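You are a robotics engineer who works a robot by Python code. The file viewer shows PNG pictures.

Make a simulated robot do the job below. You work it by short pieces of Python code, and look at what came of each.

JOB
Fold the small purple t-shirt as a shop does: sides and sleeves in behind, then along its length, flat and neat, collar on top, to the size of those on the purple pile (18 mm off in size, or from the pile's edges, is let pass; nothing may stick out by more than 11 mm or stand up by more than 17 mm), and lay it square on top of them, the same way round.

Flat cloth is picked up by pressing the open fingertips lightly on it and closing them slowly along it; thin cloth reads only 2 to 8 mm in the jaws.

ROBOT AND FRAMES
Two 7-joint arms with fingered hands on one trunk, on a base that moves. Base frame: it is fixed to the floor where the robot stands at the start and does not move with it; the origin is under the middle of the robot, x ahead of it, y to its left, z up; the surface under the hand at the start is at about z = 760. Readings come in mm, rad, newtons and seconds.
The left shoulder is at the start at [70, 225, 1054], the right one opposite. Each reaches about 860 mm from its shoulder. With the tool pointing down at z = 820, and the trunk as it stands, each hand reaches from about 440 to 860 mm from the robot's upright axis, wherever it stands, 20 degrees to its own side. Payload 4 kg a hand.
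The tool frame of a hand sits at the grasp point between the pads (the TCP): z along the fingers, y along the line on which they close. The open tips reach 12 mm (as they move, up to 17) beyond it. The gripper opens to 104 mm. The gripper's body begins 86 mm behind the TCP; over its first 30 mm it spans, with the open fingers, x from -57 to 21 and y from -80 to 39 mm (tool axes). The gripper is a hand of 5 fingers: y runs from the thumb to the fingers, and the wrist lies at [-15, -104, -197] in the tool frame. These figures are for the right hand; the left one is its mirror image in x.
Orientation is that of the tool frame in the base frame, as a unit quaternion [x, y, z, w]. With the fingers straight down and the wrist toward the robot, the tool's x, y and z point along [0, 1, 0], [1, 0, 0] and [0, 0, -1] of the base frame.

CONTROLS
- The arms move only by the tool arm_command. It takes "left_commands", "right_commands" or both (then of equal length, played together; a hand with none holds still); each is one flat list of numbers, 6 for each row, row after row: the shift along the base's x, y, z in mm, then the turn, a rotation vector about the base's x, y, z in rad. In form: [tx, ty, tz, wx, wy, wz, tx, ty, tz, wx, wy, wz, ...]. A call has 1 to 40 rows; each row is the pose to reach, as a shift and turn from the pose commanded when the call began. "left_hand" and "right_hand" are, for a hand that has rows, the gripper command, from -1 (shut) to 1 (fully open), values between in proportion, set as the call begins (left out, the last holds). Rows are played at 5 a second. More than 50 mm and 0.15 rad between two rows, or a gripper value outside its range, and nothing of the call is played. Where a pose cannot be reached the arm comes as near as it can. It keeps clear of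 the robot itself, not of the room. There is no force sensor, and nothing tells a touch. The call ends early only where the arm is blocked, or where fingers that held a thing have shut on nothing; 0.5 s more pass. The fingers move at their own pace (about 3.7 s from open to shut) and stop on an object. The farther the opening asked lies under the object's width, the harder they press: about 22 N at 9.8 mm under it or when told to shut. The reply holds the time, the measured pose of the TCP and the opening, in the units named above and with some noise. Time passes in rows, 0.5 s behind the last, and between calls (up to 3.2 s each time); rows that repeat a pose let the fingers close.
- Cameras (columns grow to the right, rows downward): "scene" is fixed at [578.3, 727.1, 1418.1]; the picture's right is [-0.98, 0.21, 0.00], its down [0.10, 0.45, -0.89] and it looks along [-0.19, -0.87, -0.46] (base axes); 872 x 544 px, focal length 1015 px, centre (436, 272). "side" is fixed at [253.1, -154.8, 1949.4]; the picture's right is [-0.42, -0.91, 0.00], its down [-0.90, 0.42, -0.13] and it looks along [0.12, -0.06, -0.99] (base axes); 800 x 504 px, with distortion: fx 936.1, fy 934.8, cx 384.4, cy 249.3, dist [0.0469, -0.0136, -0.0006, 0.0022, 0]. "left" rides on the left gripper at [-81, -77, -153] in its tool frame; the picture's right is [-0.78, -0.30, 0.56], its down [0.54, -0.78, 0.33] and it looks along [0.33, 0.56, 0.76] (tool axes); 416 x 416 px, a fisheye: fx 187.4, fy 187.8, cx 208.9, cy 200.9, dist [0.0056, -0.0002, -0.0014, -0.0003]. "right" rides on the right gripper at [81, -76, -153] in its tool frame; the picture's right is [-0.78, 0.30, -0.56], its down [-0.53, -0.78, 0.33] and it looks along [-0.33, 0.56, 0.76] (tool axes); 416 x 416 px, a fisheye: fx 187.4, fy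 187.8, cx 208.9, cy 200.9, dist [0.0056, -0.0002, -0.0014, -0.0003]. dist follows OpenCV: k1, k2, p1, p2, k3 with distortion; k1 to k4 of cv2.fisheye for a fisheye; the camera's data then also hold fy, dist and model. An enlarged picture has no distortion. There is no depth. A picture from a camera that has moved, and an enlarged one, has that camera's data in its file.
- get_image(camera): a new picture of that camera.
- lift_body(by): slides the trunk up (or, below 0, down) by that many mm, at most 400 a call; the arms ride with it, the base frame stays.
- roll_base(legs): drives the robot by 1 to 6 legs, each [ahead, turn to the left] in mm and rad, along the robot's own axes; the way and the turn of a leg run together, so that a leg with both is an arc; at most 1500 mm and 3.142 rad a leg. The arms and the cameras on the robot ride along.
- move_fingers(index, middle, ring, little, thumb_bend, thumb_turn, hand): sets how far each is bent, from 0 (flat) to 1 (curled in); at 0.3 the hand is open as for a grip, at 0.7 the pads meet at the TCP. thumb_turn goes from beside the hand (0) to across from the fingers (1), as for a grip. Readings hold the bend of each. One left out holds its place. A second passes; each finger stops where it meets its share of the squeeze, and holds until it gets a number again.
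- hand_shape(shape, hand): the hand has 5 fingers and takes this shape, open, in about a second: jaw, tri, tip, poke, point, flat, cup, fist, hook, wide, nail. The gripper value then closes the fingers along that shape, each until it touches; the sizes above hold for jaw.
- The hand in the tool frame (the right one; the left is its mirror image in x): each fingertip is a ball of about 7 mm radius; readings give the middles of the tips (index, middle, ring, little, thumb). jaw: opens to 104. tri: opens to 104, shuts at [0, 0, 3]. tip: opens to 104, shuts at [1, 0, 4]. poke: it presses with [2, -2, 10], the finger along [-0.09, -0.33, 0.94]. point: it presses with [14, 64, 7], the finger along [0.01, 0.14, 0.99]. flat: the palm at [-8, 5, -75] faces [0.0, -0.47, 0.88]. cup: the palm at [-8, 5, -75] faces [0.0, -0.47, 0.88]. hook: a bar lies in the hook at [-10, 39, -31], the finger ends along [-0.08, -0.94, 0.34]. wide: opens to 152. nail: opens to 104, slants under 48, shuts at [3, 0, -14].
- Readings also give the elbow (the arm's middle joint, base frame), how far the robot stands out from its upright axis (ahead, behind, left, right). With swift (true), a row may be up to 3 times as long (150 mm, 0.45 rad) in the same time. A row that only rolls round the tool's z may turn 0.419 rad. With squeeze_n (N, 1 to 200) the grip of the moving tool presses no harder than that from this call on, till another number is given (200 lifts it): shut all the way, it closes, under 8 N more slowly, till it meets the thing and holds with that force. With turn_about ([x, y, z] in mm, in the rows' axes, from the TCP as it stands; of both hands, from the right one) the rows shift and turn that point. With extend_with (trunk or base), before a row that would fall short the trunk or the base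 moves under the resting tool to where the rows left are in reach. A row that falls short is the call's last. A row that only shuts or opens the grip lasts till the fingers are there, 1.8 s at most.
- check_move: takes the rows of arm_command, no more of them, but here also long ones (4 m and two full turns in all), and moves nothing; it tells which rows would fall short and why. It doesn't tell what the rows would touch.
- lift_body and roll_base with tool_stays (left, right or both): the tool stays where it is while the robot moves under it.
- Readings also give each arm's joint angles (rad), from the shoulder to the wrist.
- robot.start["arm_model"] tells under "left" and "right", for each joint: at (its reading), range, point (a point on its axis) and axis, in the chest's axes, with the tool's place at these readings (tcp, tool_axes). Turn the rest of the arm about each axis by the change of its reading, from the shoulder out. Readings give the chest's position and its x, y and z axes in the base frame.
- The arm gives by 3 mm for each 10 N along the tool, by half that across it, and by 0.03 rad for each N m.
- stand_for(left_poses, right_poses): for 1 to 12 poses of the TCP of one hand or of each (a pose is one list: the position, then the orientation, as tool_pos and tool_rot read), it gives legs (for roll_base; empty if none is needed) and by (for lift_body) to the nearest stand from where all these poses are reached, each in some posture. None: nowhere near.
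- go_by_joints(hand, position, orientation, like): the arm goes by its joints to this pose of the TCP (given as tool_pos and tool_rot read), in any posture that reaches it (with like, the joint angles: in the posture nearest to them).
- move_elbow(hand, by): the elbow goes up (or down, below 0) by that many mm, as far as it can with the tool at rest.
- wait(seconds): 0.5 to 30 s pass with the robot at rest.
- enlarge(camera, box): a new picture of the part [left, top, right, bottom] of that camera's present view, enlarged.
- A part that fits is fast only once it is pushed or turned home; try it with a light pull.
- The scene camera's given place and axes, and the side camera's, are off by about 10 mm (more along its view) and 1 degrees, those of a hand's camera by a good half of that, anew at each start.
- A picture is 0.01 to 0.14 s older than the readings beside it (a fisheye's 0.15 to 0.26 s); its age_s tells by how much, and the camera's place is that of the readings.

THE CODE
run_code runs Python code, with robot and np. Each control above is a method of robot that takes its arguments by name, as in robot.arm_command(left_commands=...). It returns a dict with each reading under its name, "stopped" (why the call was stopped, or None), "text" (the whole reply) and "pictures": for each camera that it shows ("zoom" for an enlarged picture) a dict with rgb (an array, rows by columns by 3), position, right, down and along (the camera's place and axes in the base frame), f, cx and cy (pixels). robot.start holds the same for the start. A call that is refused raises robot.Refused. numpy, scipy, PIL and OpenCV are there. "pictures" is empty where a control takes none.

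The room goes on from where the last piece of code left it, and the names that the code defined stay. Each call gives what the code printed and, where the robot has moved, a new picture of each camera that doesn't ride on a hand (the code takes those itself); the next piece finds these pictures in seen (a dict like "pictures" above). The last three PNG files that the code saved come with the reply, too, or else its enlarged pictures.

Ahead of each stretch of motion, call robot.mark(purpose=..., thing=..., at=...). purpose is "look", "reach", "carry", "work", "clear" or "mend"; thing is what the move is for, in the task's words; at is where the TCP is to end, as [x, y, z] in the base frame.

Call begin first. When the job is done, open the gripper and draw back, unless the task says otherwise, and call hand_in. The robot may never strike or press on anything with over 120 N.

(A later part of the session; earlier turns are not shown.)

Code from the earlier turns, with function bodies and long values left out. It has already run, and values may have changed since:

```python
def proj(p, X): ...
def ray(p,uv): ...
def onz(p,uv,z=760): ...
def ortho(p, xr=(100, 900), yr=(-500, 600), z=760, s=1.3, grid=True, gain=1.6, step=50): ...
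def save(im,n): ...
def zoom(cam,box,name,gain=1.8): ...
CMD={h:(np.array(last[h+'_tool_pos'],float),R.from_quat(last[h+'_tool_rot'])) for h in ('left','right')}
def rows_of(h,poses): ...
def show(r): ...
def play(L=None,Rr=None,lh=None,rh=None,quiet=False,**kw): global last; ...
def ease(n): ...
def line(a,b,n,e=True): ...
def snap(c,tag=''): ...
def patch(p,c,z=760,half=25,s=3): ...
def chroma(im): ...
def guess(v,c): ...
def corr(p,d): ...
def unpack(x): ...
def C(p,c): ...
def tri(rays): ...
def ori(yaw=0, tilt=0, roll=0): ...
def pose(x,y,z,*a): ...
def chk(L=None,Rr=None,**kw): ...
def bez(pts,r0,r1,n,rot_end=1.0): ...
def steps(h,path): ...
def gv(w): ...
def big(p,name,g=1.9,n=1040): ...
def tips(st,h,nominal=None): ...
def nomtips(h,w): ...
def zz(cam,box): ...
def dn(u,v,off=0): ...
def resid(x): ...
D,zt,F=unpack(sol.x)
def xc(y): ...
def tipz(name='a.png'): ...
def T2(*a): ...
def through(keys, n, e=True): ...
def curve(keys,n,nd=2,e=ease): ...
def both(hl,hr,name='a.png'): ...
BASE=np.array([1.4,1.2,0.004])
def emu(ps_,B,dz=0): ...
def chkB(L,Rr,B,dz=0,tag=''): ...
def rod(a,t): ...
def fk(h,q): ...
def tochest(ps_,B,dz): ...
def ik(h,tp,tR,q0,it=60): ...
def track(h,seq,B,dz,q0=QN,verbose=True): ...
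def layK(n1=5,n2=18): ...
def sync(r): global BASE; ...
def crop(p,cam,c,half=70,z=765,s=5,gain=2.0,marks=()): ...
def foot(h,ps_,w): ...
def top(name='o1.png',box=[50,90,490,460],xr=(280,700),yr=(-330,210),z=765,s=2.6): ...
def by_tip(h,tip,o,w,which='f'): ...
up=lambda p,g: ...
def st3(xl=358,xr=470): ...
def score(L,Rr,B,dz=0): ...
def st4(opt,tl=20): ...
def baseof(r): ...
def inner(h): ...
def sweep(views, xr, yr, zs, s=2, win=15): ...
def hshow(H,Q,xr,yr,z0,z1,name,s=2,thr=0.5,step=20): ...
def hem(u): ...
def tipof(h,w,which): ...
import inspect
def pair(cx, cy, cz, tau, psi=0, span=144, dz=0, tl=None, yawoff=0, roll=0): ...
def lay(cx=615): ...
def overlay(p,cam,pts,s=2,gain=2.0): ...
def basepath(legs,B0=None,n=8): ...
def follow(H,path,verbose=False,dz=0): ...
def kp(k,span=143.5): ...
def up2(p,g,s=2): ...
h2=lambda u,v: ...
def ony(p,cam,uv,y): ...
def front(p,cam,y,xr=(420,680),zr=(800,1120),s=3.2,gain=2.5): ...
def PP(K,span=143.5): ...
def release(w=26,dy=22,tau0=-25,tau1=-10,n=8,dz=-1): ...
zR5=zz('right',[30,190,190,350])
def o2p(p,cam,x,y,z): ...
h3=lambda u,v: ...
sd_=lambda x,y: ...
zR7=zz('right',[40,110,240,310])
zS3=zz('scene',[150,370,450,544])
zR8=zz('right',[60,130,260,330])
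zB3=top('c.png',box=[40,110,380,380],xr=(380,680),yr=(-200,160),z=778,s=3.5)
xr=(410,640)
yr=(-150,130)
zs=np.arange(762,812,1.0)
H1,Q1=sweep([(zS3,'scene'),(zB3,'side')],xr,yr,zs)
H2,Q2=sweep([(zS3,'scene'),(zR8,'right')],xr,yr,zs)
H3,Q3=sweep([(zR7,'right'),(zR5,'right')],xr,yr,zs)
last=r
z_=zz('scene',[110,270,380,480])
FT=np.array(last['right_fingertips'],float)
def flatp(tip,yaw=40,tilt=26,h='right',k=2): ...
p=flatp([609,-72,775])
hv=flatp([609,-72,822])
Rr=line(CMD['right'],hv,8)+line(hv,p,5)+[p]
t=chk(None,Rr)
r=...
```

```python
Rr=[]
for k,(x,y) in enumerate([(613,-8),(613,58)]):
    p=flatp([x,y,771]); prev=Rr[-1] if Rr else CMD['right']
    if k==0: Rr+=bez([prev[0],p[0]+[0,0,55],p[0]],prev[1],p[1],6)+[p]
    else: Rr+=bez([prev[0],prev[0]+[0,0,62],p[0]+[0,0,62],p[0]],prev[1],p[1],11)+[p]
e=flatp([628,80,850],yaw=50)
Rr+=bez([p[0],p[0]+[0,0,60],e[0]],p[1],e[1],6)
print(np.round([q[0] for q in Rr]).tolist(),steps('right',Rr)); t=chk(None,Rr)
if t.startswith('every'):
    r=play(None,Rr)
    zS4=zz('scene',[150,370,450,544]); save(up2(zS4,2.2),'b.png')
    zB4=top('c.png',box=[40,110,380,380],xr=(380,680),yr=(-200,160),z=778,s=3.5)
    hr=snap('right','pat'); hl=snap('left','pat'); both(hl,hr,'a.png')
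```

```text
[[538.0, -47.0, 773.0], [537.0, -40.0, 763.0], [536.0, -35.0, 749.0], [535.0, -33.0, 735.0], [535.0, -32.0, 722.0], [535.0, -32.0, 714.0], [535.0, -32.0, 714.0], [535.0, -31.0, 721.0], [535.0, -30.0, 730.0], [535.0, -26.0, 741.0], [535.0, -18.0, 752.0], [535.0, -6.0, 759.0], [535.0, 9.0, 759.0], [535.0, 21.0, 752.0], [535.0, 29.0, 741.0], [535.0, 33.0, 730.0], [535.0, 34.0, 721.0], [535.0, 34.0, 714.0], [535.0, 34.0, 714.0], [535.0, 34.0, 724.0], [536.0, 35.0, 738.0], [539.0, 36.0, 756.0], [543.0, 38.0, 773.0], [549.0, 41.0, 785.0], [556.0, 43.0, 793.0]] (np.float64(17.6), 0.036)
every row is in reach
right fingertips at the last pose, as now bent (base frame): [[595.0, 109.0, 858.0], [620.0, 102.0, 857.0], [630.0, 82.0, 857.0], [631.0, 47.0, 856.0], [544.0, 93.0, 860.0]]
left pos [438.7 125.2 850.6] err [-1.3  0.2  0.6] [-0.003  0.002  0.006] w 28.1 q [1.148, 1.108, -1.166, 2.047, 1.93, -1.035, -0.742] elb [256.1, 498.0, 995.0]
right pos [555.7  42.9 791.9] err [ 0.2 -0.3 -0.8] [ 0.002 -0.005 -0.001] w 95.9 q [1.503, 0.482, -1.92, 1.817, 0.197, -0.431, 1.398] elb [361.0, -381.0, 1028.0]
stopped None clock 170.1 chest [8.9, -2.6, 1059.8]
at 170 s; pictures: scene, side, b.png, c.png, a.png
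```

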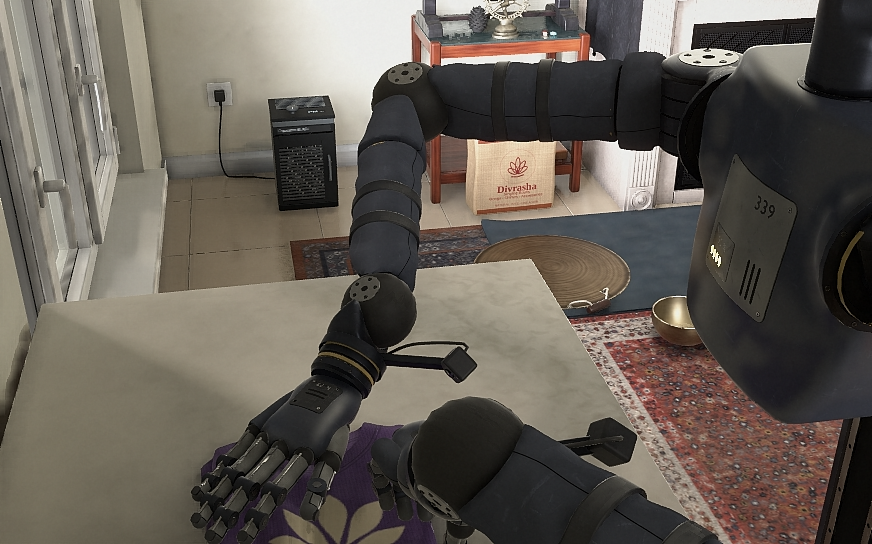

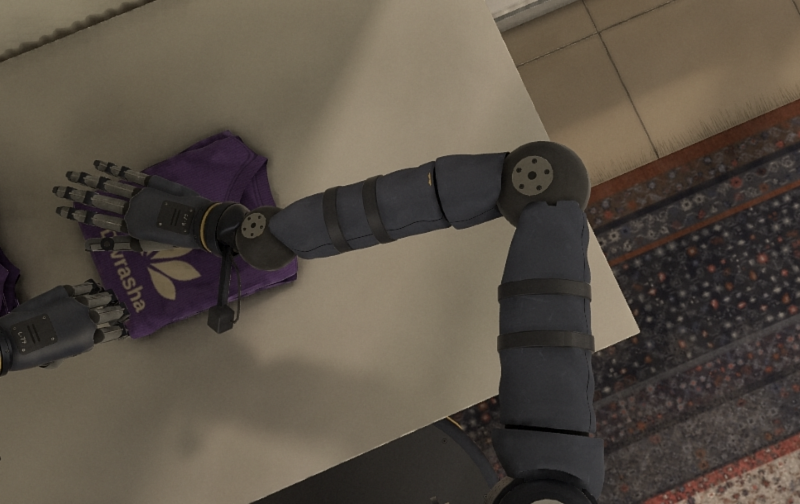

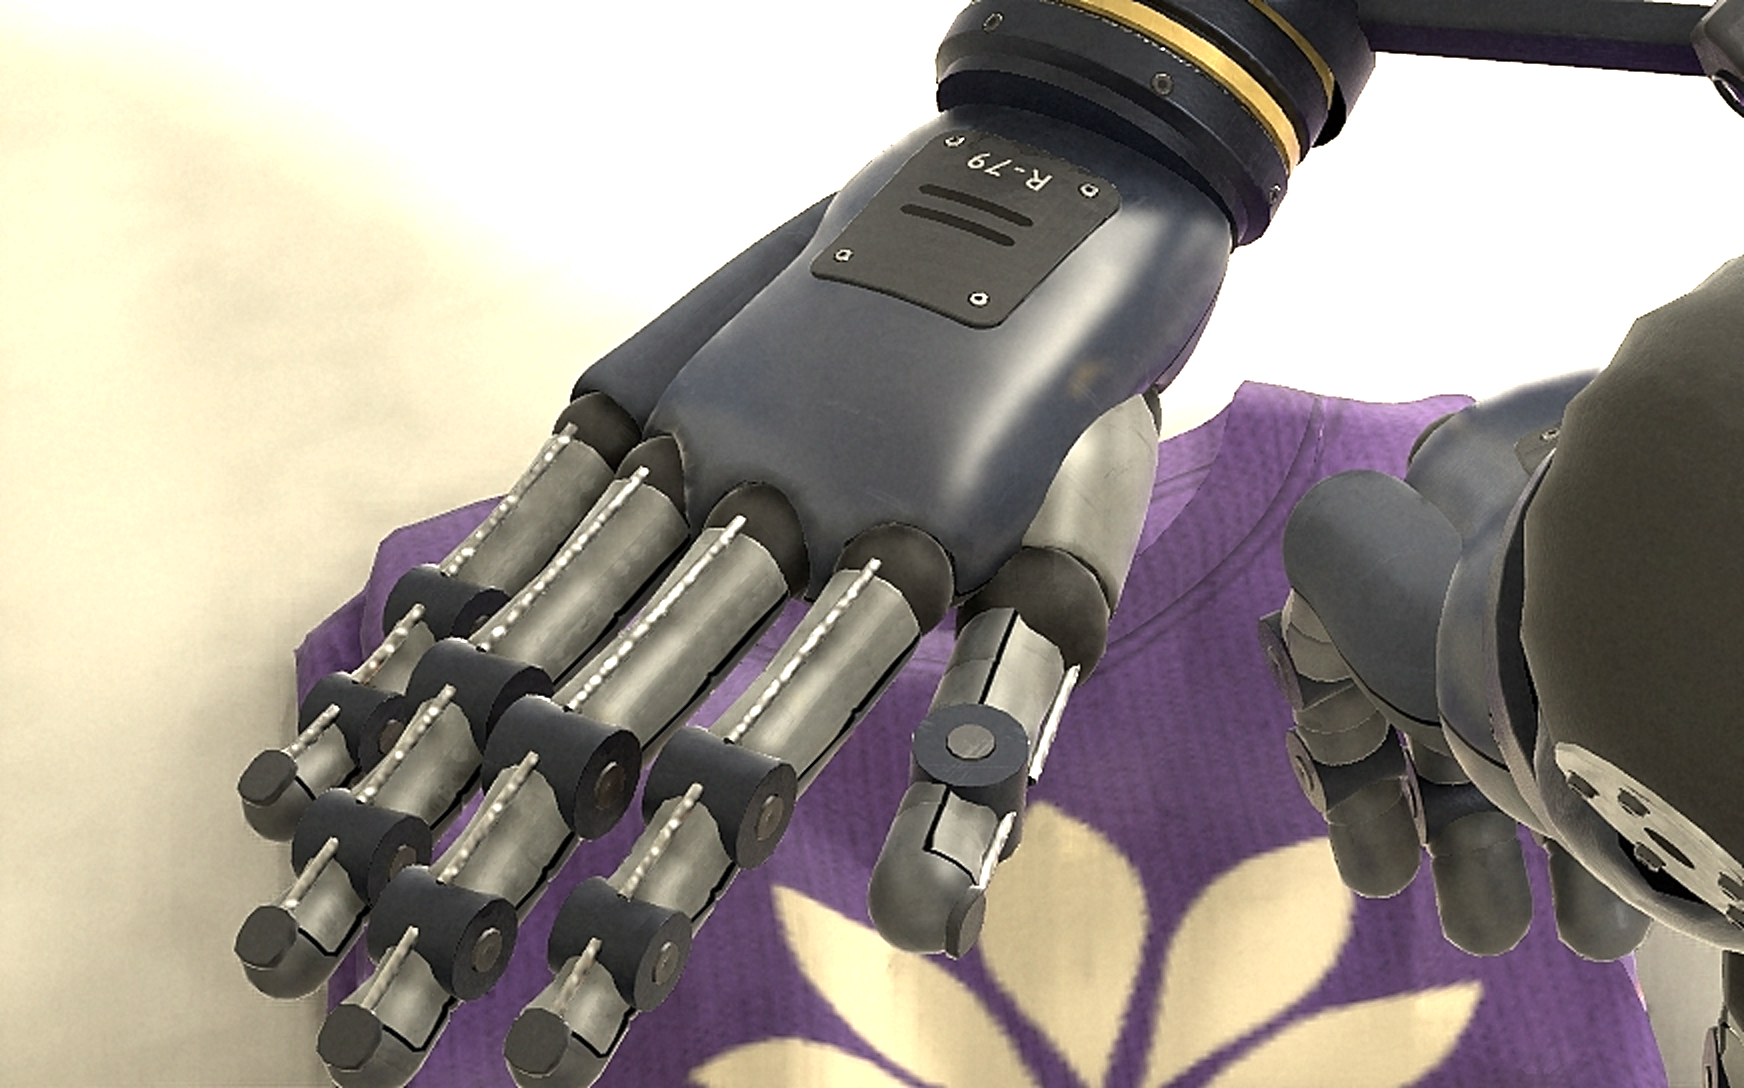

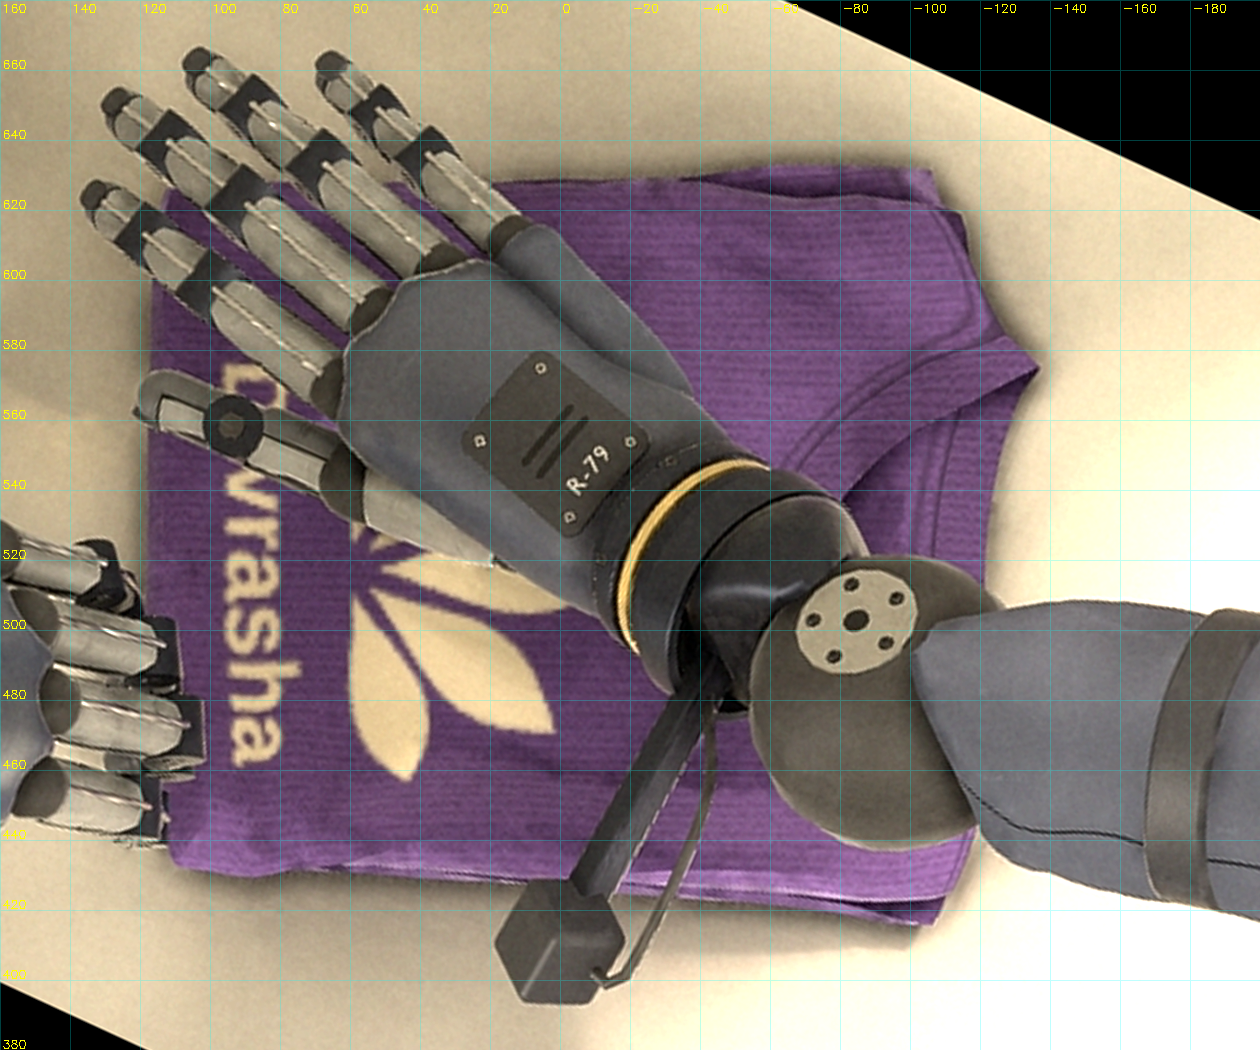

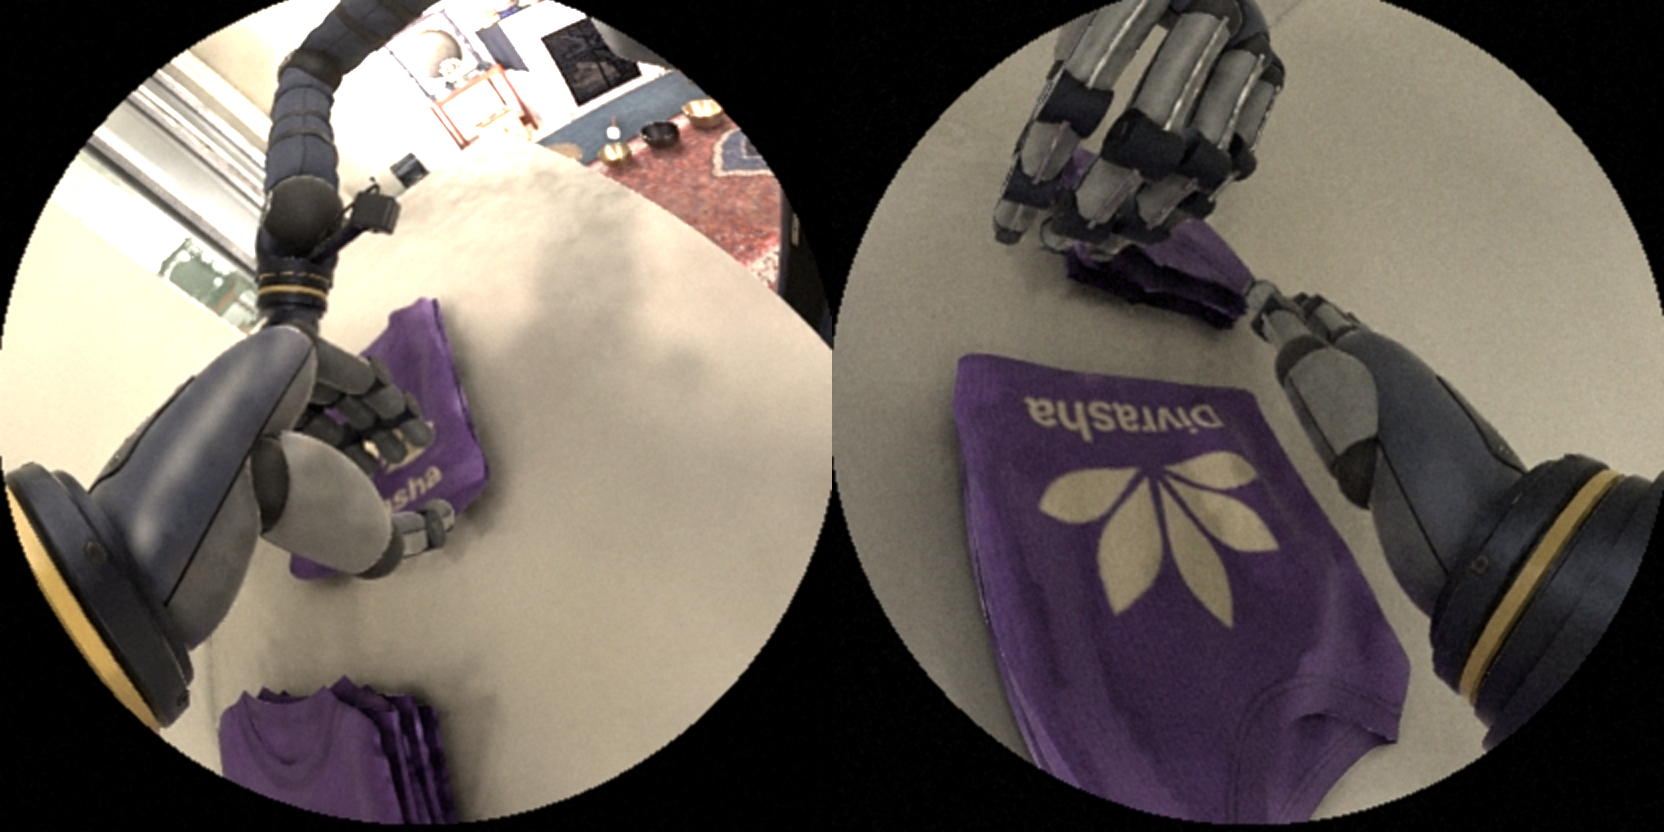

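```python
zR10=zz('right',[50,170,300,416])
xr=(410,640); yr=(-150,130); zs=np.arange(762,812,1.0)
H1,Q1=sweep([(zR10,'right'),(zB4,'side')],xr,yr,zs); hshow(H1,Q1,xr,yr,765,805,'h1.png',thr=0.4)
W5=26
iL=np.array([457,88.5,775.]); iR=np.array([597,89.5,775.])
hovL=by_tip('left',iL+[0,0,30],ori(-90,12.5),27.4,'f'); hovR=by_tip('right',iR+[0,0,30],ori(90,-10),W5,'t')
mid=pose(580,65,850,66,10)
robot.mark(purpose='reach',thing='purple t-shirt, both corners of the length fold',at=[float(v) for v in hovR[0]-[0,0,30]])
Rr=line(CMD['right'],mid,5); print(steps('right',Rr))
r=play(None,Rr,quiet=True)
r=robot.hand_shape(shape='jaw',hand='right'); last=r; print(r['right_gripper_width'])
L=bez([CMD['left'][0],hovL[0]+[0,0,35],hovL[0]],CMD['left'][1],hovL[1],13); Rr=bez([CMD['right'][0],hovR[0]+[0,0,45],hovR[0]],CMD['right'][1],hovR[1],13)
t=chk(L,Rr)
if t.startswith('every'):
    r=play(L,Rr,rh=gv(W5))
    for h in('left','right'): print(np.round(tips(r,h),1).tolist())
    a,b=tipz('z.png')
    save(np.hstack([crop(a,'left',(465,105),z=773,s=5,marks=foot('left',hovL,27.4)),crop(b,'right',(590,105),z=773,s=5,gain=2.0,marks=foot('right',hovR,W5))]),'a.png')
```

```text
(np.float64(16.8), 0.1)
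99.1
every row is in reach
left fingertips at the last pose, as now bent (base frame): [[447.0, 89.0, 805.0], [464.0, 89.0, 805.0], [481.0, 89.0, 809.0], [496.0, 90.0, 822.0], [453.0, 131.0, 797.0]]
right fingertips at the last pose, as now bent (base frame): [[591.0, 163.0, 791.0], [608.0, 169.0, 790.0], [625.0, 176.0, 795.0], [641.0, 173.0, 815.0], [590.0, 56.0, 811.0]]
left pos [453.6 110.6 805.5] err [-0.9  0.8  1.2] [-0.002  0.002  0.002] w 28.1 q [1.045, 1.051, -1.192, 1.962, 1.922, -0.939, -0.864] elb [262.0, 488.0, 971.0]
right pos [596.8 110.  804. ] err [-0.2  0.  -0.2] [0.    0.    0.004] w 25.4 q [1.819, -0.309, -2.492, 0.75, -0.147, 0.92, 2.012] elb [378.0, -134.0, 1116.0]
stopped None clock 175.7 chest [8.7, -2.4, 1059.7]
[[447.7, 89.7, 806.5], [464.6, 90.3, 805.6], [482.1, 89.9, 809.9], [497.0, 91.4, 822.8], [454.0, 130.9, 797.7]]
[[590.3, 129.3, 796.5], [607.0, 129.5, 796.6], [624.4, 129.8, 800.2], [640.2, 134.7, 811.9], [596.7, 89.3, 804.6]]
at 176 s; pictures: scene, side, h1.png, z.png, a.png
```

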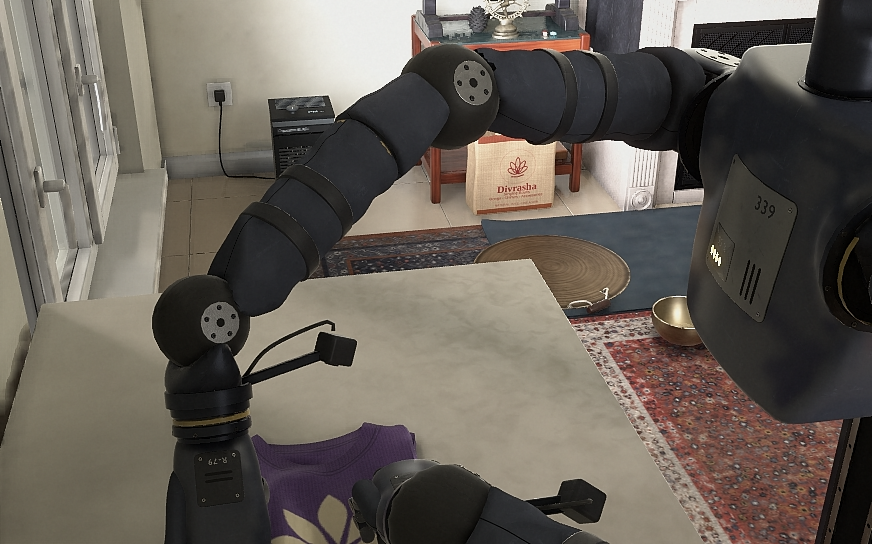

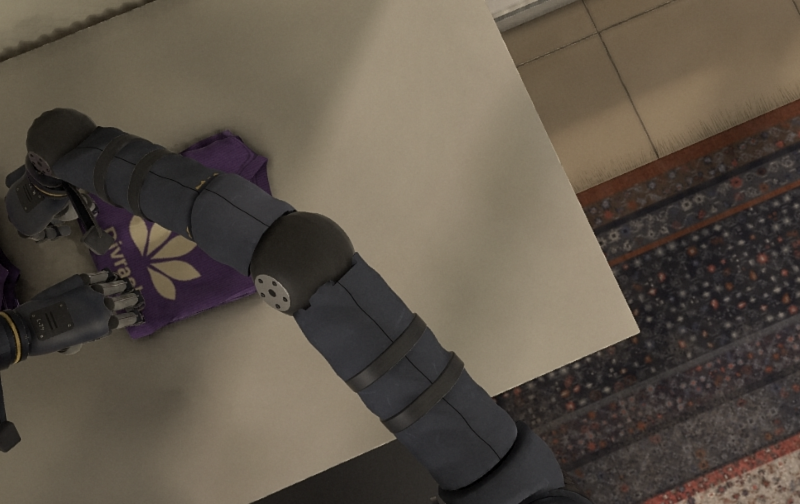

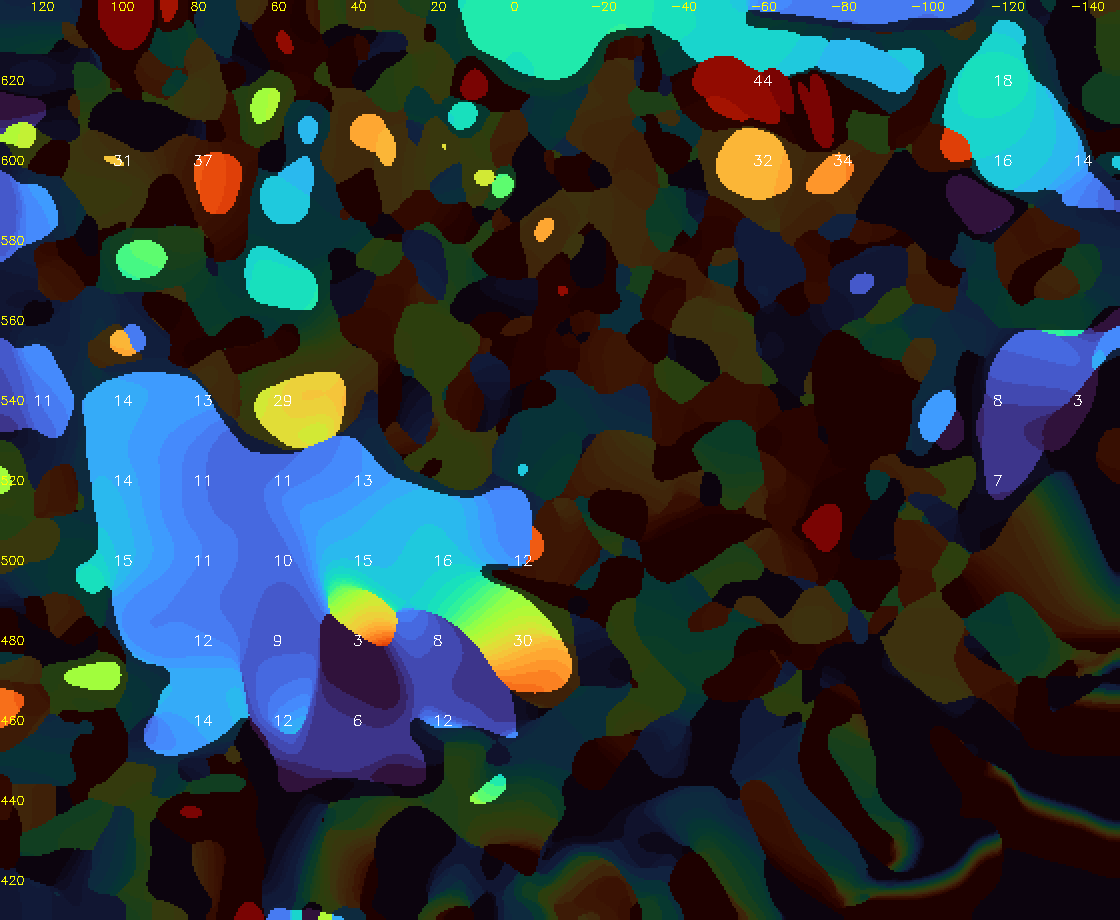

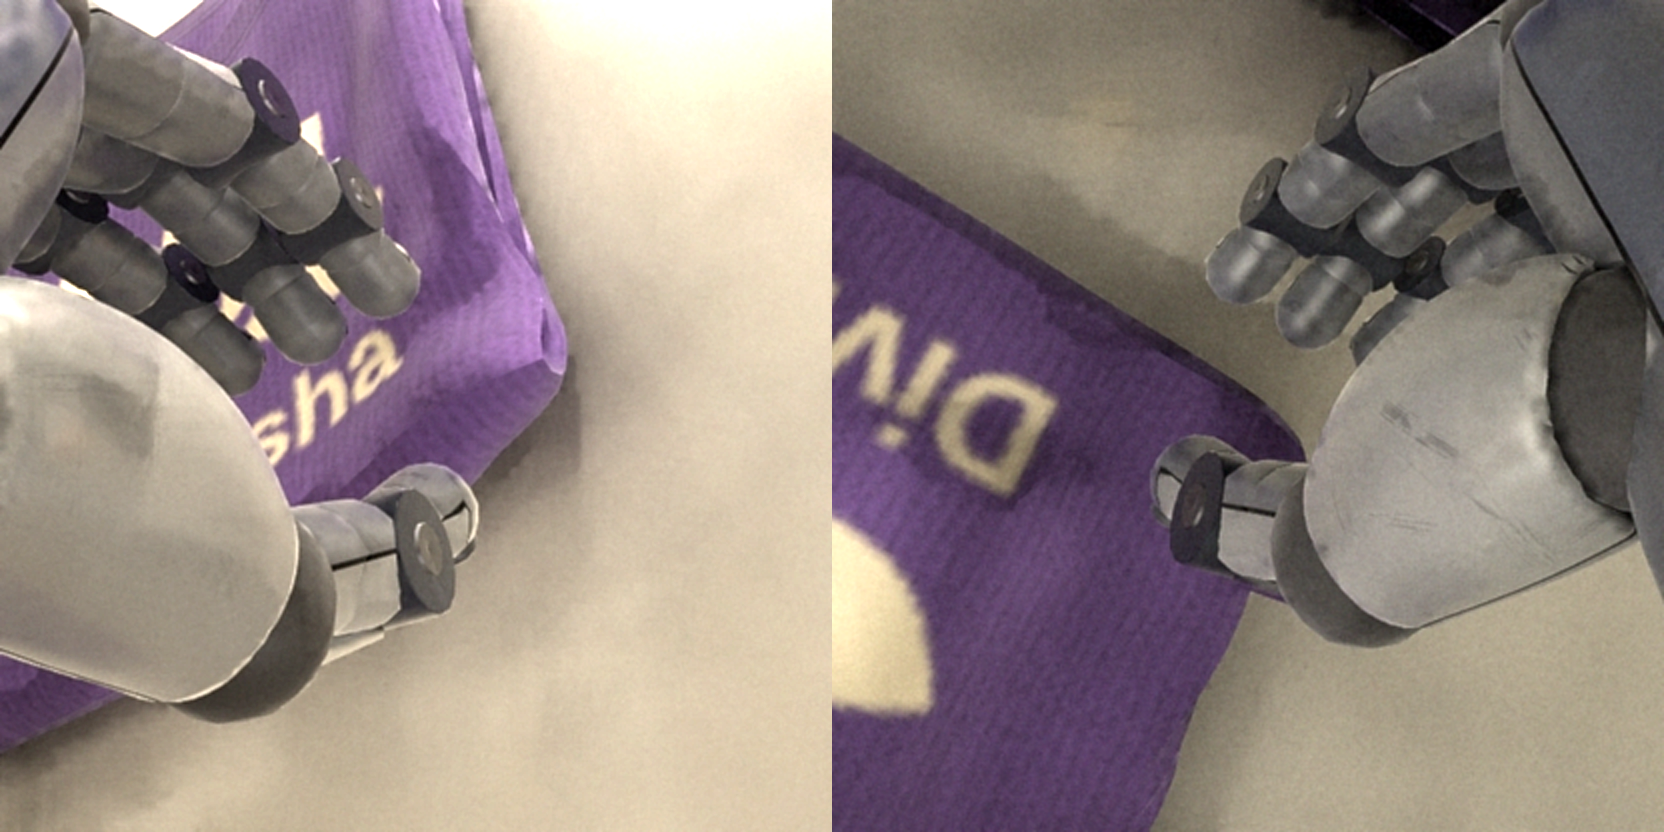

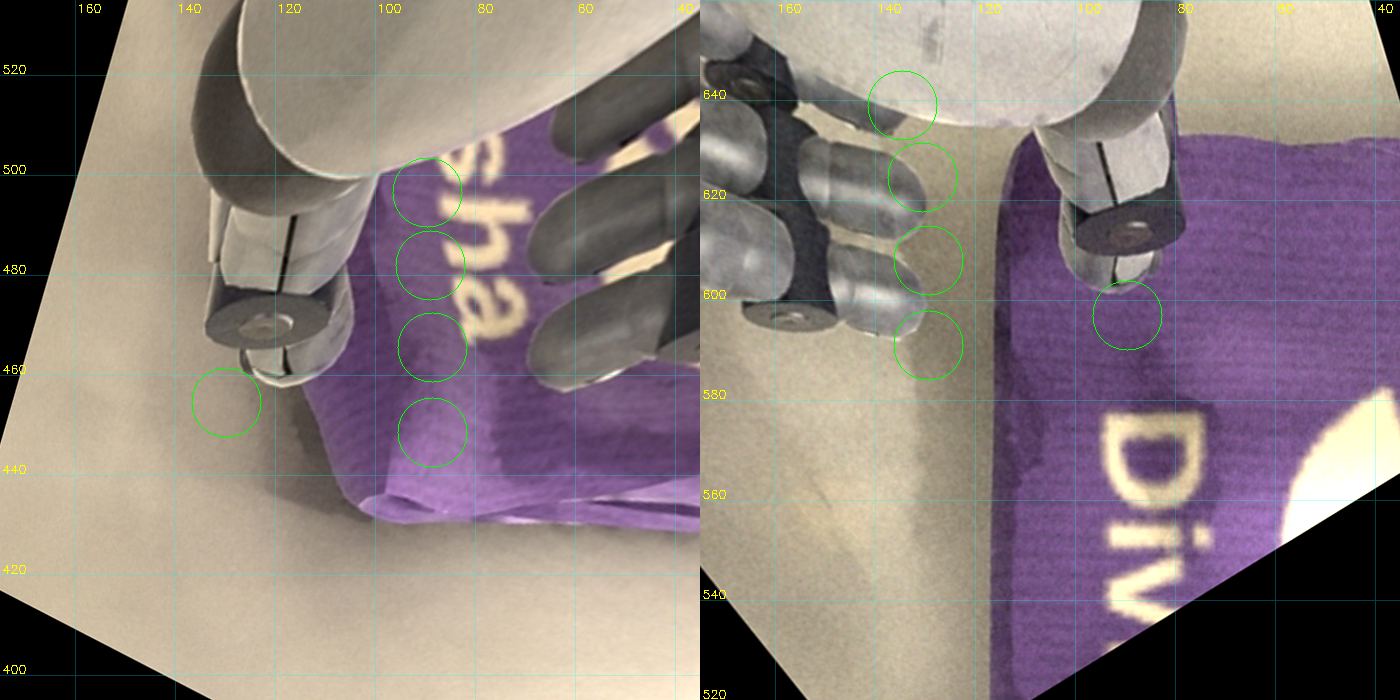

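```python
print([j['range'] for j in robot.start['arm_model']['right']['joints']] if 'joints' in robot.start['arm_model']['right'] else robot.start['arm_model']['right'])
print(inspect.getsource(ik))
qR=np.array(last['right_joint angles']); qL=np.array(last['left_joint angles'])
B0=tuple(BASE)
seq=[(pair(526,100,773,-18),B0),(pair(526,95,850,-15),B0),(pair(528,70,950,-8),B0),(pair(535,55,1030,0),B0),(pair(545,55,1068,0),B0)]
def bp(legs): return basepath(legs,n=4)
legs=[[-75,0.0],[0,0.72],[235,0],[0,-0.18]]
path=bp(legs); print(np.round(path[-1],3))
seq+=[(pair(545,55,1068,0),B) for B in path]
Bf=path[-1]
seq+=[(pair(*k),Bf) for k in [(615,130,1068,-3),(615,200,1045,-10),(615,300,1016,-14),(615,370,930,-20),(615,435,843,-25),(615,470,845,-10)]]
for h,i,q0 in(('right',1,qR),('right',1,[1.546,-0.159,-1.503,0.733,1.836,-1.243,-0.777]),('left',0,qL)):
    q=np.array(q0)
    for P_,B in seq:
        q,err,mg,pts=ik(h,*tochest(P_[i],B,0),q)
        print(h[0],np.round(P_[i][0]),np.round(B,2),'err',round(err,1),'m',round(mg.min(),2),mg.argmin()+1,np.round(q,2))
    print()
```

```text
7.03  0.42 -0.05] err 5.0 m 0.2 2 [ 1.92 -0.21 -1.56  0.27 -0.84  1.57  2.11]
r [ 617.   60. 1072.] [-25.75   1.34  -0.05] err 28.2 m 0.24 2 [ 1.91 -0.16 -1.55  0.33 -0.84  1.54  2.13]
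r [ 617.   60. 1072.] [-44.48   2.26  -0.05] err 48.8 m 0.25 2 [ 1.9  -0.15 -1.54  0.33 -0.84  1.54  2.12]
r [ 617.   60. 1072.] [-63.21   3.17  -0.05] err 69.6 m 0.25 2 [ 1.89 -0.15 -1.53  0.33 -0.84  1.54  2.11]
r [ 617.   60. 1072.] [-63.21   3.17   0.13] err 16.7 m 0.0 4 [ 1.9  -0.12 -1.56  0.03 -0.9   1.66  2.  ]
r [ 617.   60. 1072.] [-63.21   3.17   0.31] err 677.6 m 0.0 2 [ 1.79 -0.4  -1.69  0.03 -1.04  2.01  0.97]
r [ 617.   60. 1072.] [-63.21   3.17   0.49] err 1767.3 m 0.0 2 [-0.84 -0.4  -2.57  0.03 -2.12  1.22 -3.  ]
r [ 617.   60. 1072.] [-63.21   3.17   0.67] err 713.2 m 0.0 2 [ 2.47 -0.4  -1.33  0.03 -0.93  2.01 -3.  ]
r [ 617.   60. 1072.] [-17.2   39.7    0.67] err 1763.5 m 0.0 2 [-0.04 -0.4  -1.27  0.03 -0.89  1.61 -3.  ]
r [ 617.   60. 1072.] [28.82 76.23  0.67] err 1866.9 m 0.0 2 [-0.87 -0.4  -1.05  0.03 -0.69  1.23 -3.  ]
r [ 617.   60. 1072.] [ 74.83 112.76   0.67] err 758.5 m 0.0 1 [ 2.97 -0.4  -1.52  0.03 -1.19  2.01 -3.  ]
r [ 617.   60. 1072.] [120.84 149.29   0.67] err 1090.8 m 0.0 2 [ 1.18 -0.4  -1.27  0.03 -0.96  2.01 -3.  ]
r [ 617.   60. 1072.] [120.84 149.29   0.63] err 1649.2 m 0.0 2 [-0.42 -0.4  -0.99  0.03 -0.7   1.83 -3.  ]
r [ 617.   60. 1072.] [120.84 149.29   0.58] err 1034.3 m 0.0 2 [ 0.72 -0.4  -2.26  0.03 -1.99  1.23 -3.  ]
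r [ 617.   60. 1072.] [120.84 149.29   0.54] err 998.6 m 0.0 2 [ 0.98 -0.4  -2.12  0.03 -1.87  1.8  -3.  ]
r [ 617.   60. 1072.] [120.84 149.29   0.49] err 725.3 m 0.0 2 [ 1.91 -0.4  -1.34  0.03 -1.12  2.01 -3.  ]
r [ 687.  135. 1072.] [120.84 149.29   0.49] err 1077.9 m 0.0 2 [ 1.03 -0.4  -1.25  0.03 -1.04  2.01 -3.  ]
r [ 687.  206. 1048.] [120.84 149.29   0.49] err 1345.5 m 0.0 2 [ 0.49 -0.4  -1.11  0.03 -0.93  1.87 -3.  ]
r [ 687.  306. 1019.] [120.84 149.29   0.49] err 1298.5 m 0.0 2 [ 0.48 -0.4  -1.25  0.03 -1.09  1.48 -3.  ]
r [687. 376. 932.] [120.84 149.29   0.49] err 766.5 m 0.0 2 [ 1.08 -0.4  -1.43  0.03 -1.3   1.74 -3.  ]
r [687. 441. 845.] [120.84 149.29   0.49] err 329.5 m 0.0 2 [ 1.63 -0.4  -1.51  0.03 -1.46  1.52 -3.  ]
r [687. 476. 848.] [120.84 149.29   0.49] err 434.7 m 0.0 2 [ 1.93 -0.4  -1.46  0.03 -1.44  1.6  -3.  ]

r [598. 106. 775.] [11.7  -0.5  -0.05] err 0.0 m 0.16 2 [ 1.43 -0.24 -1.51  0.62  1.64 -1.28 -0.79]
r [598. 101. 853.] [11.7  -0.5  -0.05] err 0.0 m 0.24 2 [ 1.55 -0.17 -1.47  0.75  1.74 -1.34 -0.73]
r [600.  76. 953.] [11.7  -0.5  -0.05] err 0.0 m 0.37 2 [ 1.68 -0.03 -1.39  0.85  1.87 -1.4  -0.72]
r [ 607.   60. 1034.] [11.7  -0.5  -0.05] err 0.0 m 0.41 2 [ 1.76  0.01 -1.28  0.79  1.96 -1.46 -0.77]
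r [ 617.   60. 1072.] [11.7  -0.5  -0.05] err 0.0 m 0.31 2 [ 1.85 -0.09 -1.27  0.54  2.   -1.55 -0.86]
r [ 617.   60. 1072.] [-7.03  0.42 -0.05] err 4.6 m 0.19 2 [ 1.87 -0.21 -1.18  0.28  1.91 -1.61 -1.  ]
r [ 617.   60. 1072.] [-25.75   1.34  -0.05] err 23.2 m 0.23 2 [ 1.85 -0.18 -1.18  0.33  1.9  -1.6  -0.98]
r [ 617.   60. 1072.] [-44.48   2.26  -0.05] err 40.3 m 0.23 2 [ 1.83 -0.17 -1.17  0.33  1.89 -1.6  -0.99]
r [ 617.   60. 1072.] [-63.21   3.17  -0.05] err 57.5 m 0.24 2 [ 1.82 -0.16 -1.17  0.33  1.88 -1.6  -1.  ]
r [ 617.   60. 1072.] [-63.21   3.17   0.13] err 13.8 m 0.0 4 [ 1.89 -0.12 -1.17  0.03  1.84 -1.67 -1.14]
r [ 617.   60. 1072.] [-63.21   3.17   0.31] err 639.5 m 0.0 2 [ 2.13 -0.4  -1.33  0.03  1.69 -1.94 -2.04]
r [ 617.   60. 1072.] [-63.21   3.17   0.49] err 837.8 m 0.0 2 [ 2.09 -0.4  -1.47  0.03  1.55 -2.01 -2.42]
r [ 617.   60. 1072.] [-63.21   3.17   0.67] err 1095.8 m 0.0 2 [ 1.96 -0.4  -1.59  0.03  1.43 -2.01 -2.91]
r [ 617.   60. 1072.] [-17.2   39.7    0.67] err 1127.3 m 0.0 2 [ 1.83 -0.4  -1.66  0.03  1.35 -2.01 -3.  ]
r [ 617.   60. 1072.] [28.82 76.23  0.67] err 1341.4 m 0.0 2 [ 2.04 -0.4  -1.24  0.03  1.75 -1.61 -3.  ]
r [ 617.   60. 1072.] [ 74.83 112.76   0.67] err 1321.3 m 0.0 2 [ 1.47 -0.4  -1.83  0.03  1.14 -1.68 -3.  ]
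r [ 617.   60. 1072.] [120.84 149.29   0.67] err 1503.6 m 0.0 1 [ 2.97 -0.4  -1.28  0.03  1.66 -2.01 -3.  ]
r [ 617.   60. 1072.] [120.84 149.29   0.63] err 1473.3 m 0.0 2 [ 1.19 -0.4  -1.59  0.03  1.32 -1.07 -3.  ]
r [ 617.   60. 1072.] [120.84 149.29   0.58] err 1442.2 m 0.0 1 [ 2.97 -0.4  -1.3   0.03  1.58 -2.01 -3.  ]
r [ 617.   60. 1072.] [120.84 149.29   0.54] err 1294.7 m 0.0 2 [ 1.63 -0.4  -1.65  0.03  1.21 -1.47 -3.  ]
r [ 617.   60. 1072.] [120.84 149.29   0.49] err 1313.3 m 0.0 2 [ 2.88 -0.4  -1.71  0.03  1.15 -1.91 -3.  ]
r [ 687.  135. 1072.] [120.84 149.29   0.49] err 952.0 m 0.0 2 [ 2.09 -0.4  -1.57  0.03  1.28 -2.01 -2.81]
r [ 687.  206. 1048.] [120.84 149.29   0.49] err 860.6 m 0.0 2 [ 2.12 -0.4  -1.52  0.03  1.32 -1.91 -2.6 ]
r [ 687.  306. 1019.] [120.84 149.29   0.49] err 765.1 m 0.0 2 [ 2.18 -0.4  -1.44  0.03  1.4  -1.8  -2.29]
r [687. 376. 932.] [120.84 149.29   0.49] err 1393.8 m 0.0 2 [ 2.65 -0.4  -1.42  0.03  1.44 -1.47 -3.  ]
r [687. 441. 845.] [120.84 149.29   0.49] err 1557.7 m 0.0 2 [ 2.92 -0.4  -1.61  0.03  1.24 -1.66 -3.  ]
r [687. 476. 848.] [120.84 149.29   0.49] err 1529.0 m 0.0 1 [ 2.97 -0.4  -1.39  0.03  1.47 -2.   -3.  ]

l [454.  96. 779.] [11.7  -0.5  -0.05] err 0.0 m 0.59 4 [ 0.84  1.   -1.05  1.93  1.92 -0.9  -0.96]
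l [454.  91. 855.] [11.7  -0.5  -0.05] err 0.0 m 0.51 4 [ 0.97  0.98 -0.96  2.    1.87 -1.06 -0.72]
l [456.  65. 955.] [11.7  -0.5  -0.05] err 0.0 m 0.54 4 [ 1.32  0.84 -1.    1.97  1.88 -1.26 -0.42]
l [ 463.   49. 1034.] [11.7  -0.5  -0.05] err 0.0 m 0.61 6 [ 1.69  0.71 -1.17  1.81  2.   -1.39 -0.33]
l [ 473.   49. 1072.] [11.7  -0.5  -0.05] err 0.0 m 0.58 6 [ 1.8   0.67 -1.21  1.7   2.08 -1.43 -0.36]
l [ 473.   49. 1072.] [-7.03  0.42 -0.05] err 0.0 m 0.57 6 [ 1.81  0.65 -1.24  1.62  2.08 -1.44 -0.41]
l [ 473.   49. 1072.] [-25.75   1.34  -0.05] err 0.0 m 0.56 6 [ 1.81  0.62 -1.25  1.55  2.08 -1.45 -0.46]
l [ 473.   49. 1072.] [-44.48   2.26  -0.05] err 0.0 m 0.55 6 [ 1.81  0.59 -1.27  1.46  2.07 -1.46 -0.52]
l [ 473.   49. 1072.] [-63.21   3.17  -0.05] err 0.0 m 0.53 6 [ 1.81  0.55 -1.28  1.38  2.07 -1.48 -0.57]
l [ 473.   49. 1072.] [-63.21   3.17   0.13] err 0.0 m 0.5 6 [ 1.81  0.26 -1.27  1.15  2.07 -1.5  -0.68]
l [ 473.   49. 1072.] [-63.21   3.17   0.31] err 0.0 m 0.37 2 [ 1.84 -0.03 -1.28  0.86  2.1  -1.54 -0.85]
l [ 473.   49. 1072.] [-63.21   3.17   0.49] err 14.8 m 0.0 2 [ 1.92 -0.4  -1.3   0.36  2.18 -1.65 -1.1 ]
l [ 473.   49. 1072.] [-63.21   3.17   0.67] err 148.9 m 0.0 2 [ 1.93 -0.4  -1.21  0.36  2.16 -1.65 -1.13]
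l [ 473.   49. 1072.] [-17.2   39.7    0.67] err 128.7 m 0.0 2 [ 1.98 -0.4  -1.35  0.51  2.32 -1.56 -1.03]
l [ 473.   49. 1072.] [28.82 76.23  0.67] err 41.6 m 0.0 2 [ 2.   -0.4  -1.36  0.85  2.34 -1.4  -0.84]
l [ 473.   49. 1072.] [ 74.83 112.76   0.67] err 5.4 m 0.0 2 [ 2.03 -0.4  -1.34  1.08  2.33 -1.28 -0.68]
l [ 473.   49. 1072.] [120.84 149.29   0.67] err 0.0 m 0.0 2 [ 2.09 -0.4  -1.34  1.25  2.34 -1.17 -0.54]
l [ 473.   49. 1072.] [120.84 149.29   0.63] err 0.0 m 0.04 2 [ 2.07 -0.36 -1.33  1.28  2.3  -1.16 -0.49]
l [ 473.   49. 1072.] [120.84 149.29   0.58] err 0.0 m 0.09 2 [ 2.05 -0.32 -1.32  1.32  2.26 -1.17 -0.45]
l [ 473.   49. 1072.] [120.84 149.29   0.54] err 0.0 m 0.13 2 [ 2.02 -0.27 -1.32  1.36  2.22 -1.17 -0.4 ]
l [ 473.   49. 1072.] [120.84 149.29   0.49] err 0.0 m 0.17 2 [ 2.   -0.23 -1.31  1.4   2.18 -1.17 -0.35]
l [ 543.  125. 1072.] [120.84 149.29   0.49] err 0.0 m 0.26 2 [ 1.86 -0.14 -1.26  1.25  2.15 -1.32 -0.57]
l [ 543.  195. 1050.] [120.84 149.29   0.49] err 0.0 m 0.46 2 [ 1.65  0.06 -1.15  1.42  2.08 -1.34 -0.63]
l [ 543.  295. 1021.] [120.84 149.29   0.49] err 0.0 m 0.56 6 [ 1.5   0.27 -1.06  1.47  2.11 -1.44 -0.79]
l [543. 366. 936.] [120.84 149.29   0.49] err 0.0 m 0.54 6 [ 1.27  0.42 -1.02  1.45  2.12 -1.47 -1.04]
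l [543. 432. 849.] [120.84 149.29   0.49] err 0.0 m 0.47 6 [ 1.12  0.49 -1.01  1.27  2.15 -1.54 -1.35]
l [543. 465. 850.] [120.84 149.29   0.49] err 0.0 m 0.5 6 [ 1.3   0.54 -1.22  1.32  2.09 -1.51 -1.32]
at 176 s; pictures: none, as the robot has not moved
```

```python
qN=[1.546,-0.159,-1.503,0.733,1.836,-1.243,-0.777]
LAY=[(615,150,1060,-3),(615,220,1040,-10),(615,300,1016,-14),(615,370,930,-20),(615,435,843,-25),(615,470,845,-10)]
def run(seq,h,q0,verbose=False):
    i=0 if h=='left' else 1; q=np.array(q0); E=0;M=9;J=0
    for n,(P_,B) in enumerate(seq):
        q,err,mg,pts=ik(h,*tochest(P_[i],B,0),q)
        if verbose: print(h[0],np.round(P_[i][0]),np.round(B,2),'err',round(err,1),'m',round(mg.min(),2),mg.argmin()+1,np.round(q,2))
        if err>2: return ('fail',n,round(float(err)))
        if mg.min()<M: M=mg.min(); J=(n,int(mg.argmin()+1))
    return (round(float(M),2),J)
def mk(H,legs):
    s=[(pair(526,100,773,-18),B0),(pair(526,95,850,-15),B0),(pair(520,85,950,-8),B0),(pair(H[0],H[1],H[2],0),B0)]
    path=basepath(legs,n=3); s+=[(pair(H[0],H[1],H[2],0),B) for B in path]
    return s+[(pair(*k),path[-1]) for k in LAY],path[-1]
for H in [(490,90,1045),(480,130,1045),(510,130,1045)]:
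  for a,th,d,tf in [(0,45,165,29),(0,50,180,28),(-40,45,205,27),(-60,42,230,27)]:
    legs=([[a,0]] if a else [])+[[0,np.radians(th+2.8)],[d,0],[0,np.radians(tf-th)]]
    s,Bf=mk(H,legs)
    print(H,(a,th,d,tf),np.round(Bf[:2]),'L',run(s,'left',qL),'Rflip',run(s,'right',qR),'Rnorm',run(s,'right',qN))
```

```text
(490, 90, 1045) (0, 45, 165, 29) [128. 116.] L (0.16, (6, 2)) Rflip ('fail', 7, 5) Rnorm (0.16, (0, 2))
(490, 90, 1045) (0, 50, 180, 28) [127. 137.] L (0.05, (9, 2)) Rflip ('fail', 7, 6) Rnorm (0.16, (0, 2))
(490, 90, 1045) (-40, 45, 205, 27) [117. 146.] L (0.02, (9, 2)) Rflip ('fail', 18, 60) Rnorm (0.16, (0, 2))
(490, 90, 1045) (-60, 42, 230, 27) [123. 156.] L (0.02, (9, 2)) Rflip ('fail', 18, 40) Rnorm (0.16, (0, 2))
(480, 130, 1045) (0, 45, 165, 29) [128. 116.] L (0.25, (6, 2)) Rflip ('fail', 7, 29) Rnorm (0.16, (0, 2))
(480, 130, 1045) (0, 50, 180, 28) [127. 137.] L (0.14, (6, 2)) Rflip ('fail', 6, 13) Rnorm (0.16, (0, 2))
(480, 130, 1045) (-40, 45, 205, 27) [117. 146.] L (0.12, (9, 2)) Rflip ('fail', 11, 23) Rnorm (0.16, (0, 2))
(480, 130, 1045) (-60, 42, 230, 27) [123. 156.] L (0.13, (9, 2)) Rflip ('fail', 11, 11) Rnorm (0.04, (6, 2))
(510, 130, 1045) (0, 45, 165, 29) [128. 116.] L (0.16, (6, 2)) Rflip ('fail', 8, 24) Rnorm (0.16, (0, 2))
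(510, 130, 1045) (0, 50, 180, 28) [127. 137.] L (0.03, (6, 2)) Rflip ('fail', 7, 7) Rnorm (0.16, (0, 2))
(510, 130, 1045) (-40, 45, 205, 27) [117. 146.] L ('fail', 9, 7) Rflip ('fail', 6, 18) Rnorm ('fail', 6, 19)
(510, 130, 1045) (-60, 42, 230, 27) [123. 156.] L ('fail', 9, 21) Rflip ('fail', 5, 32) Rnorm ('fail', 5, 34)
at 176 s; pictures: none, as the robot has not moved
```

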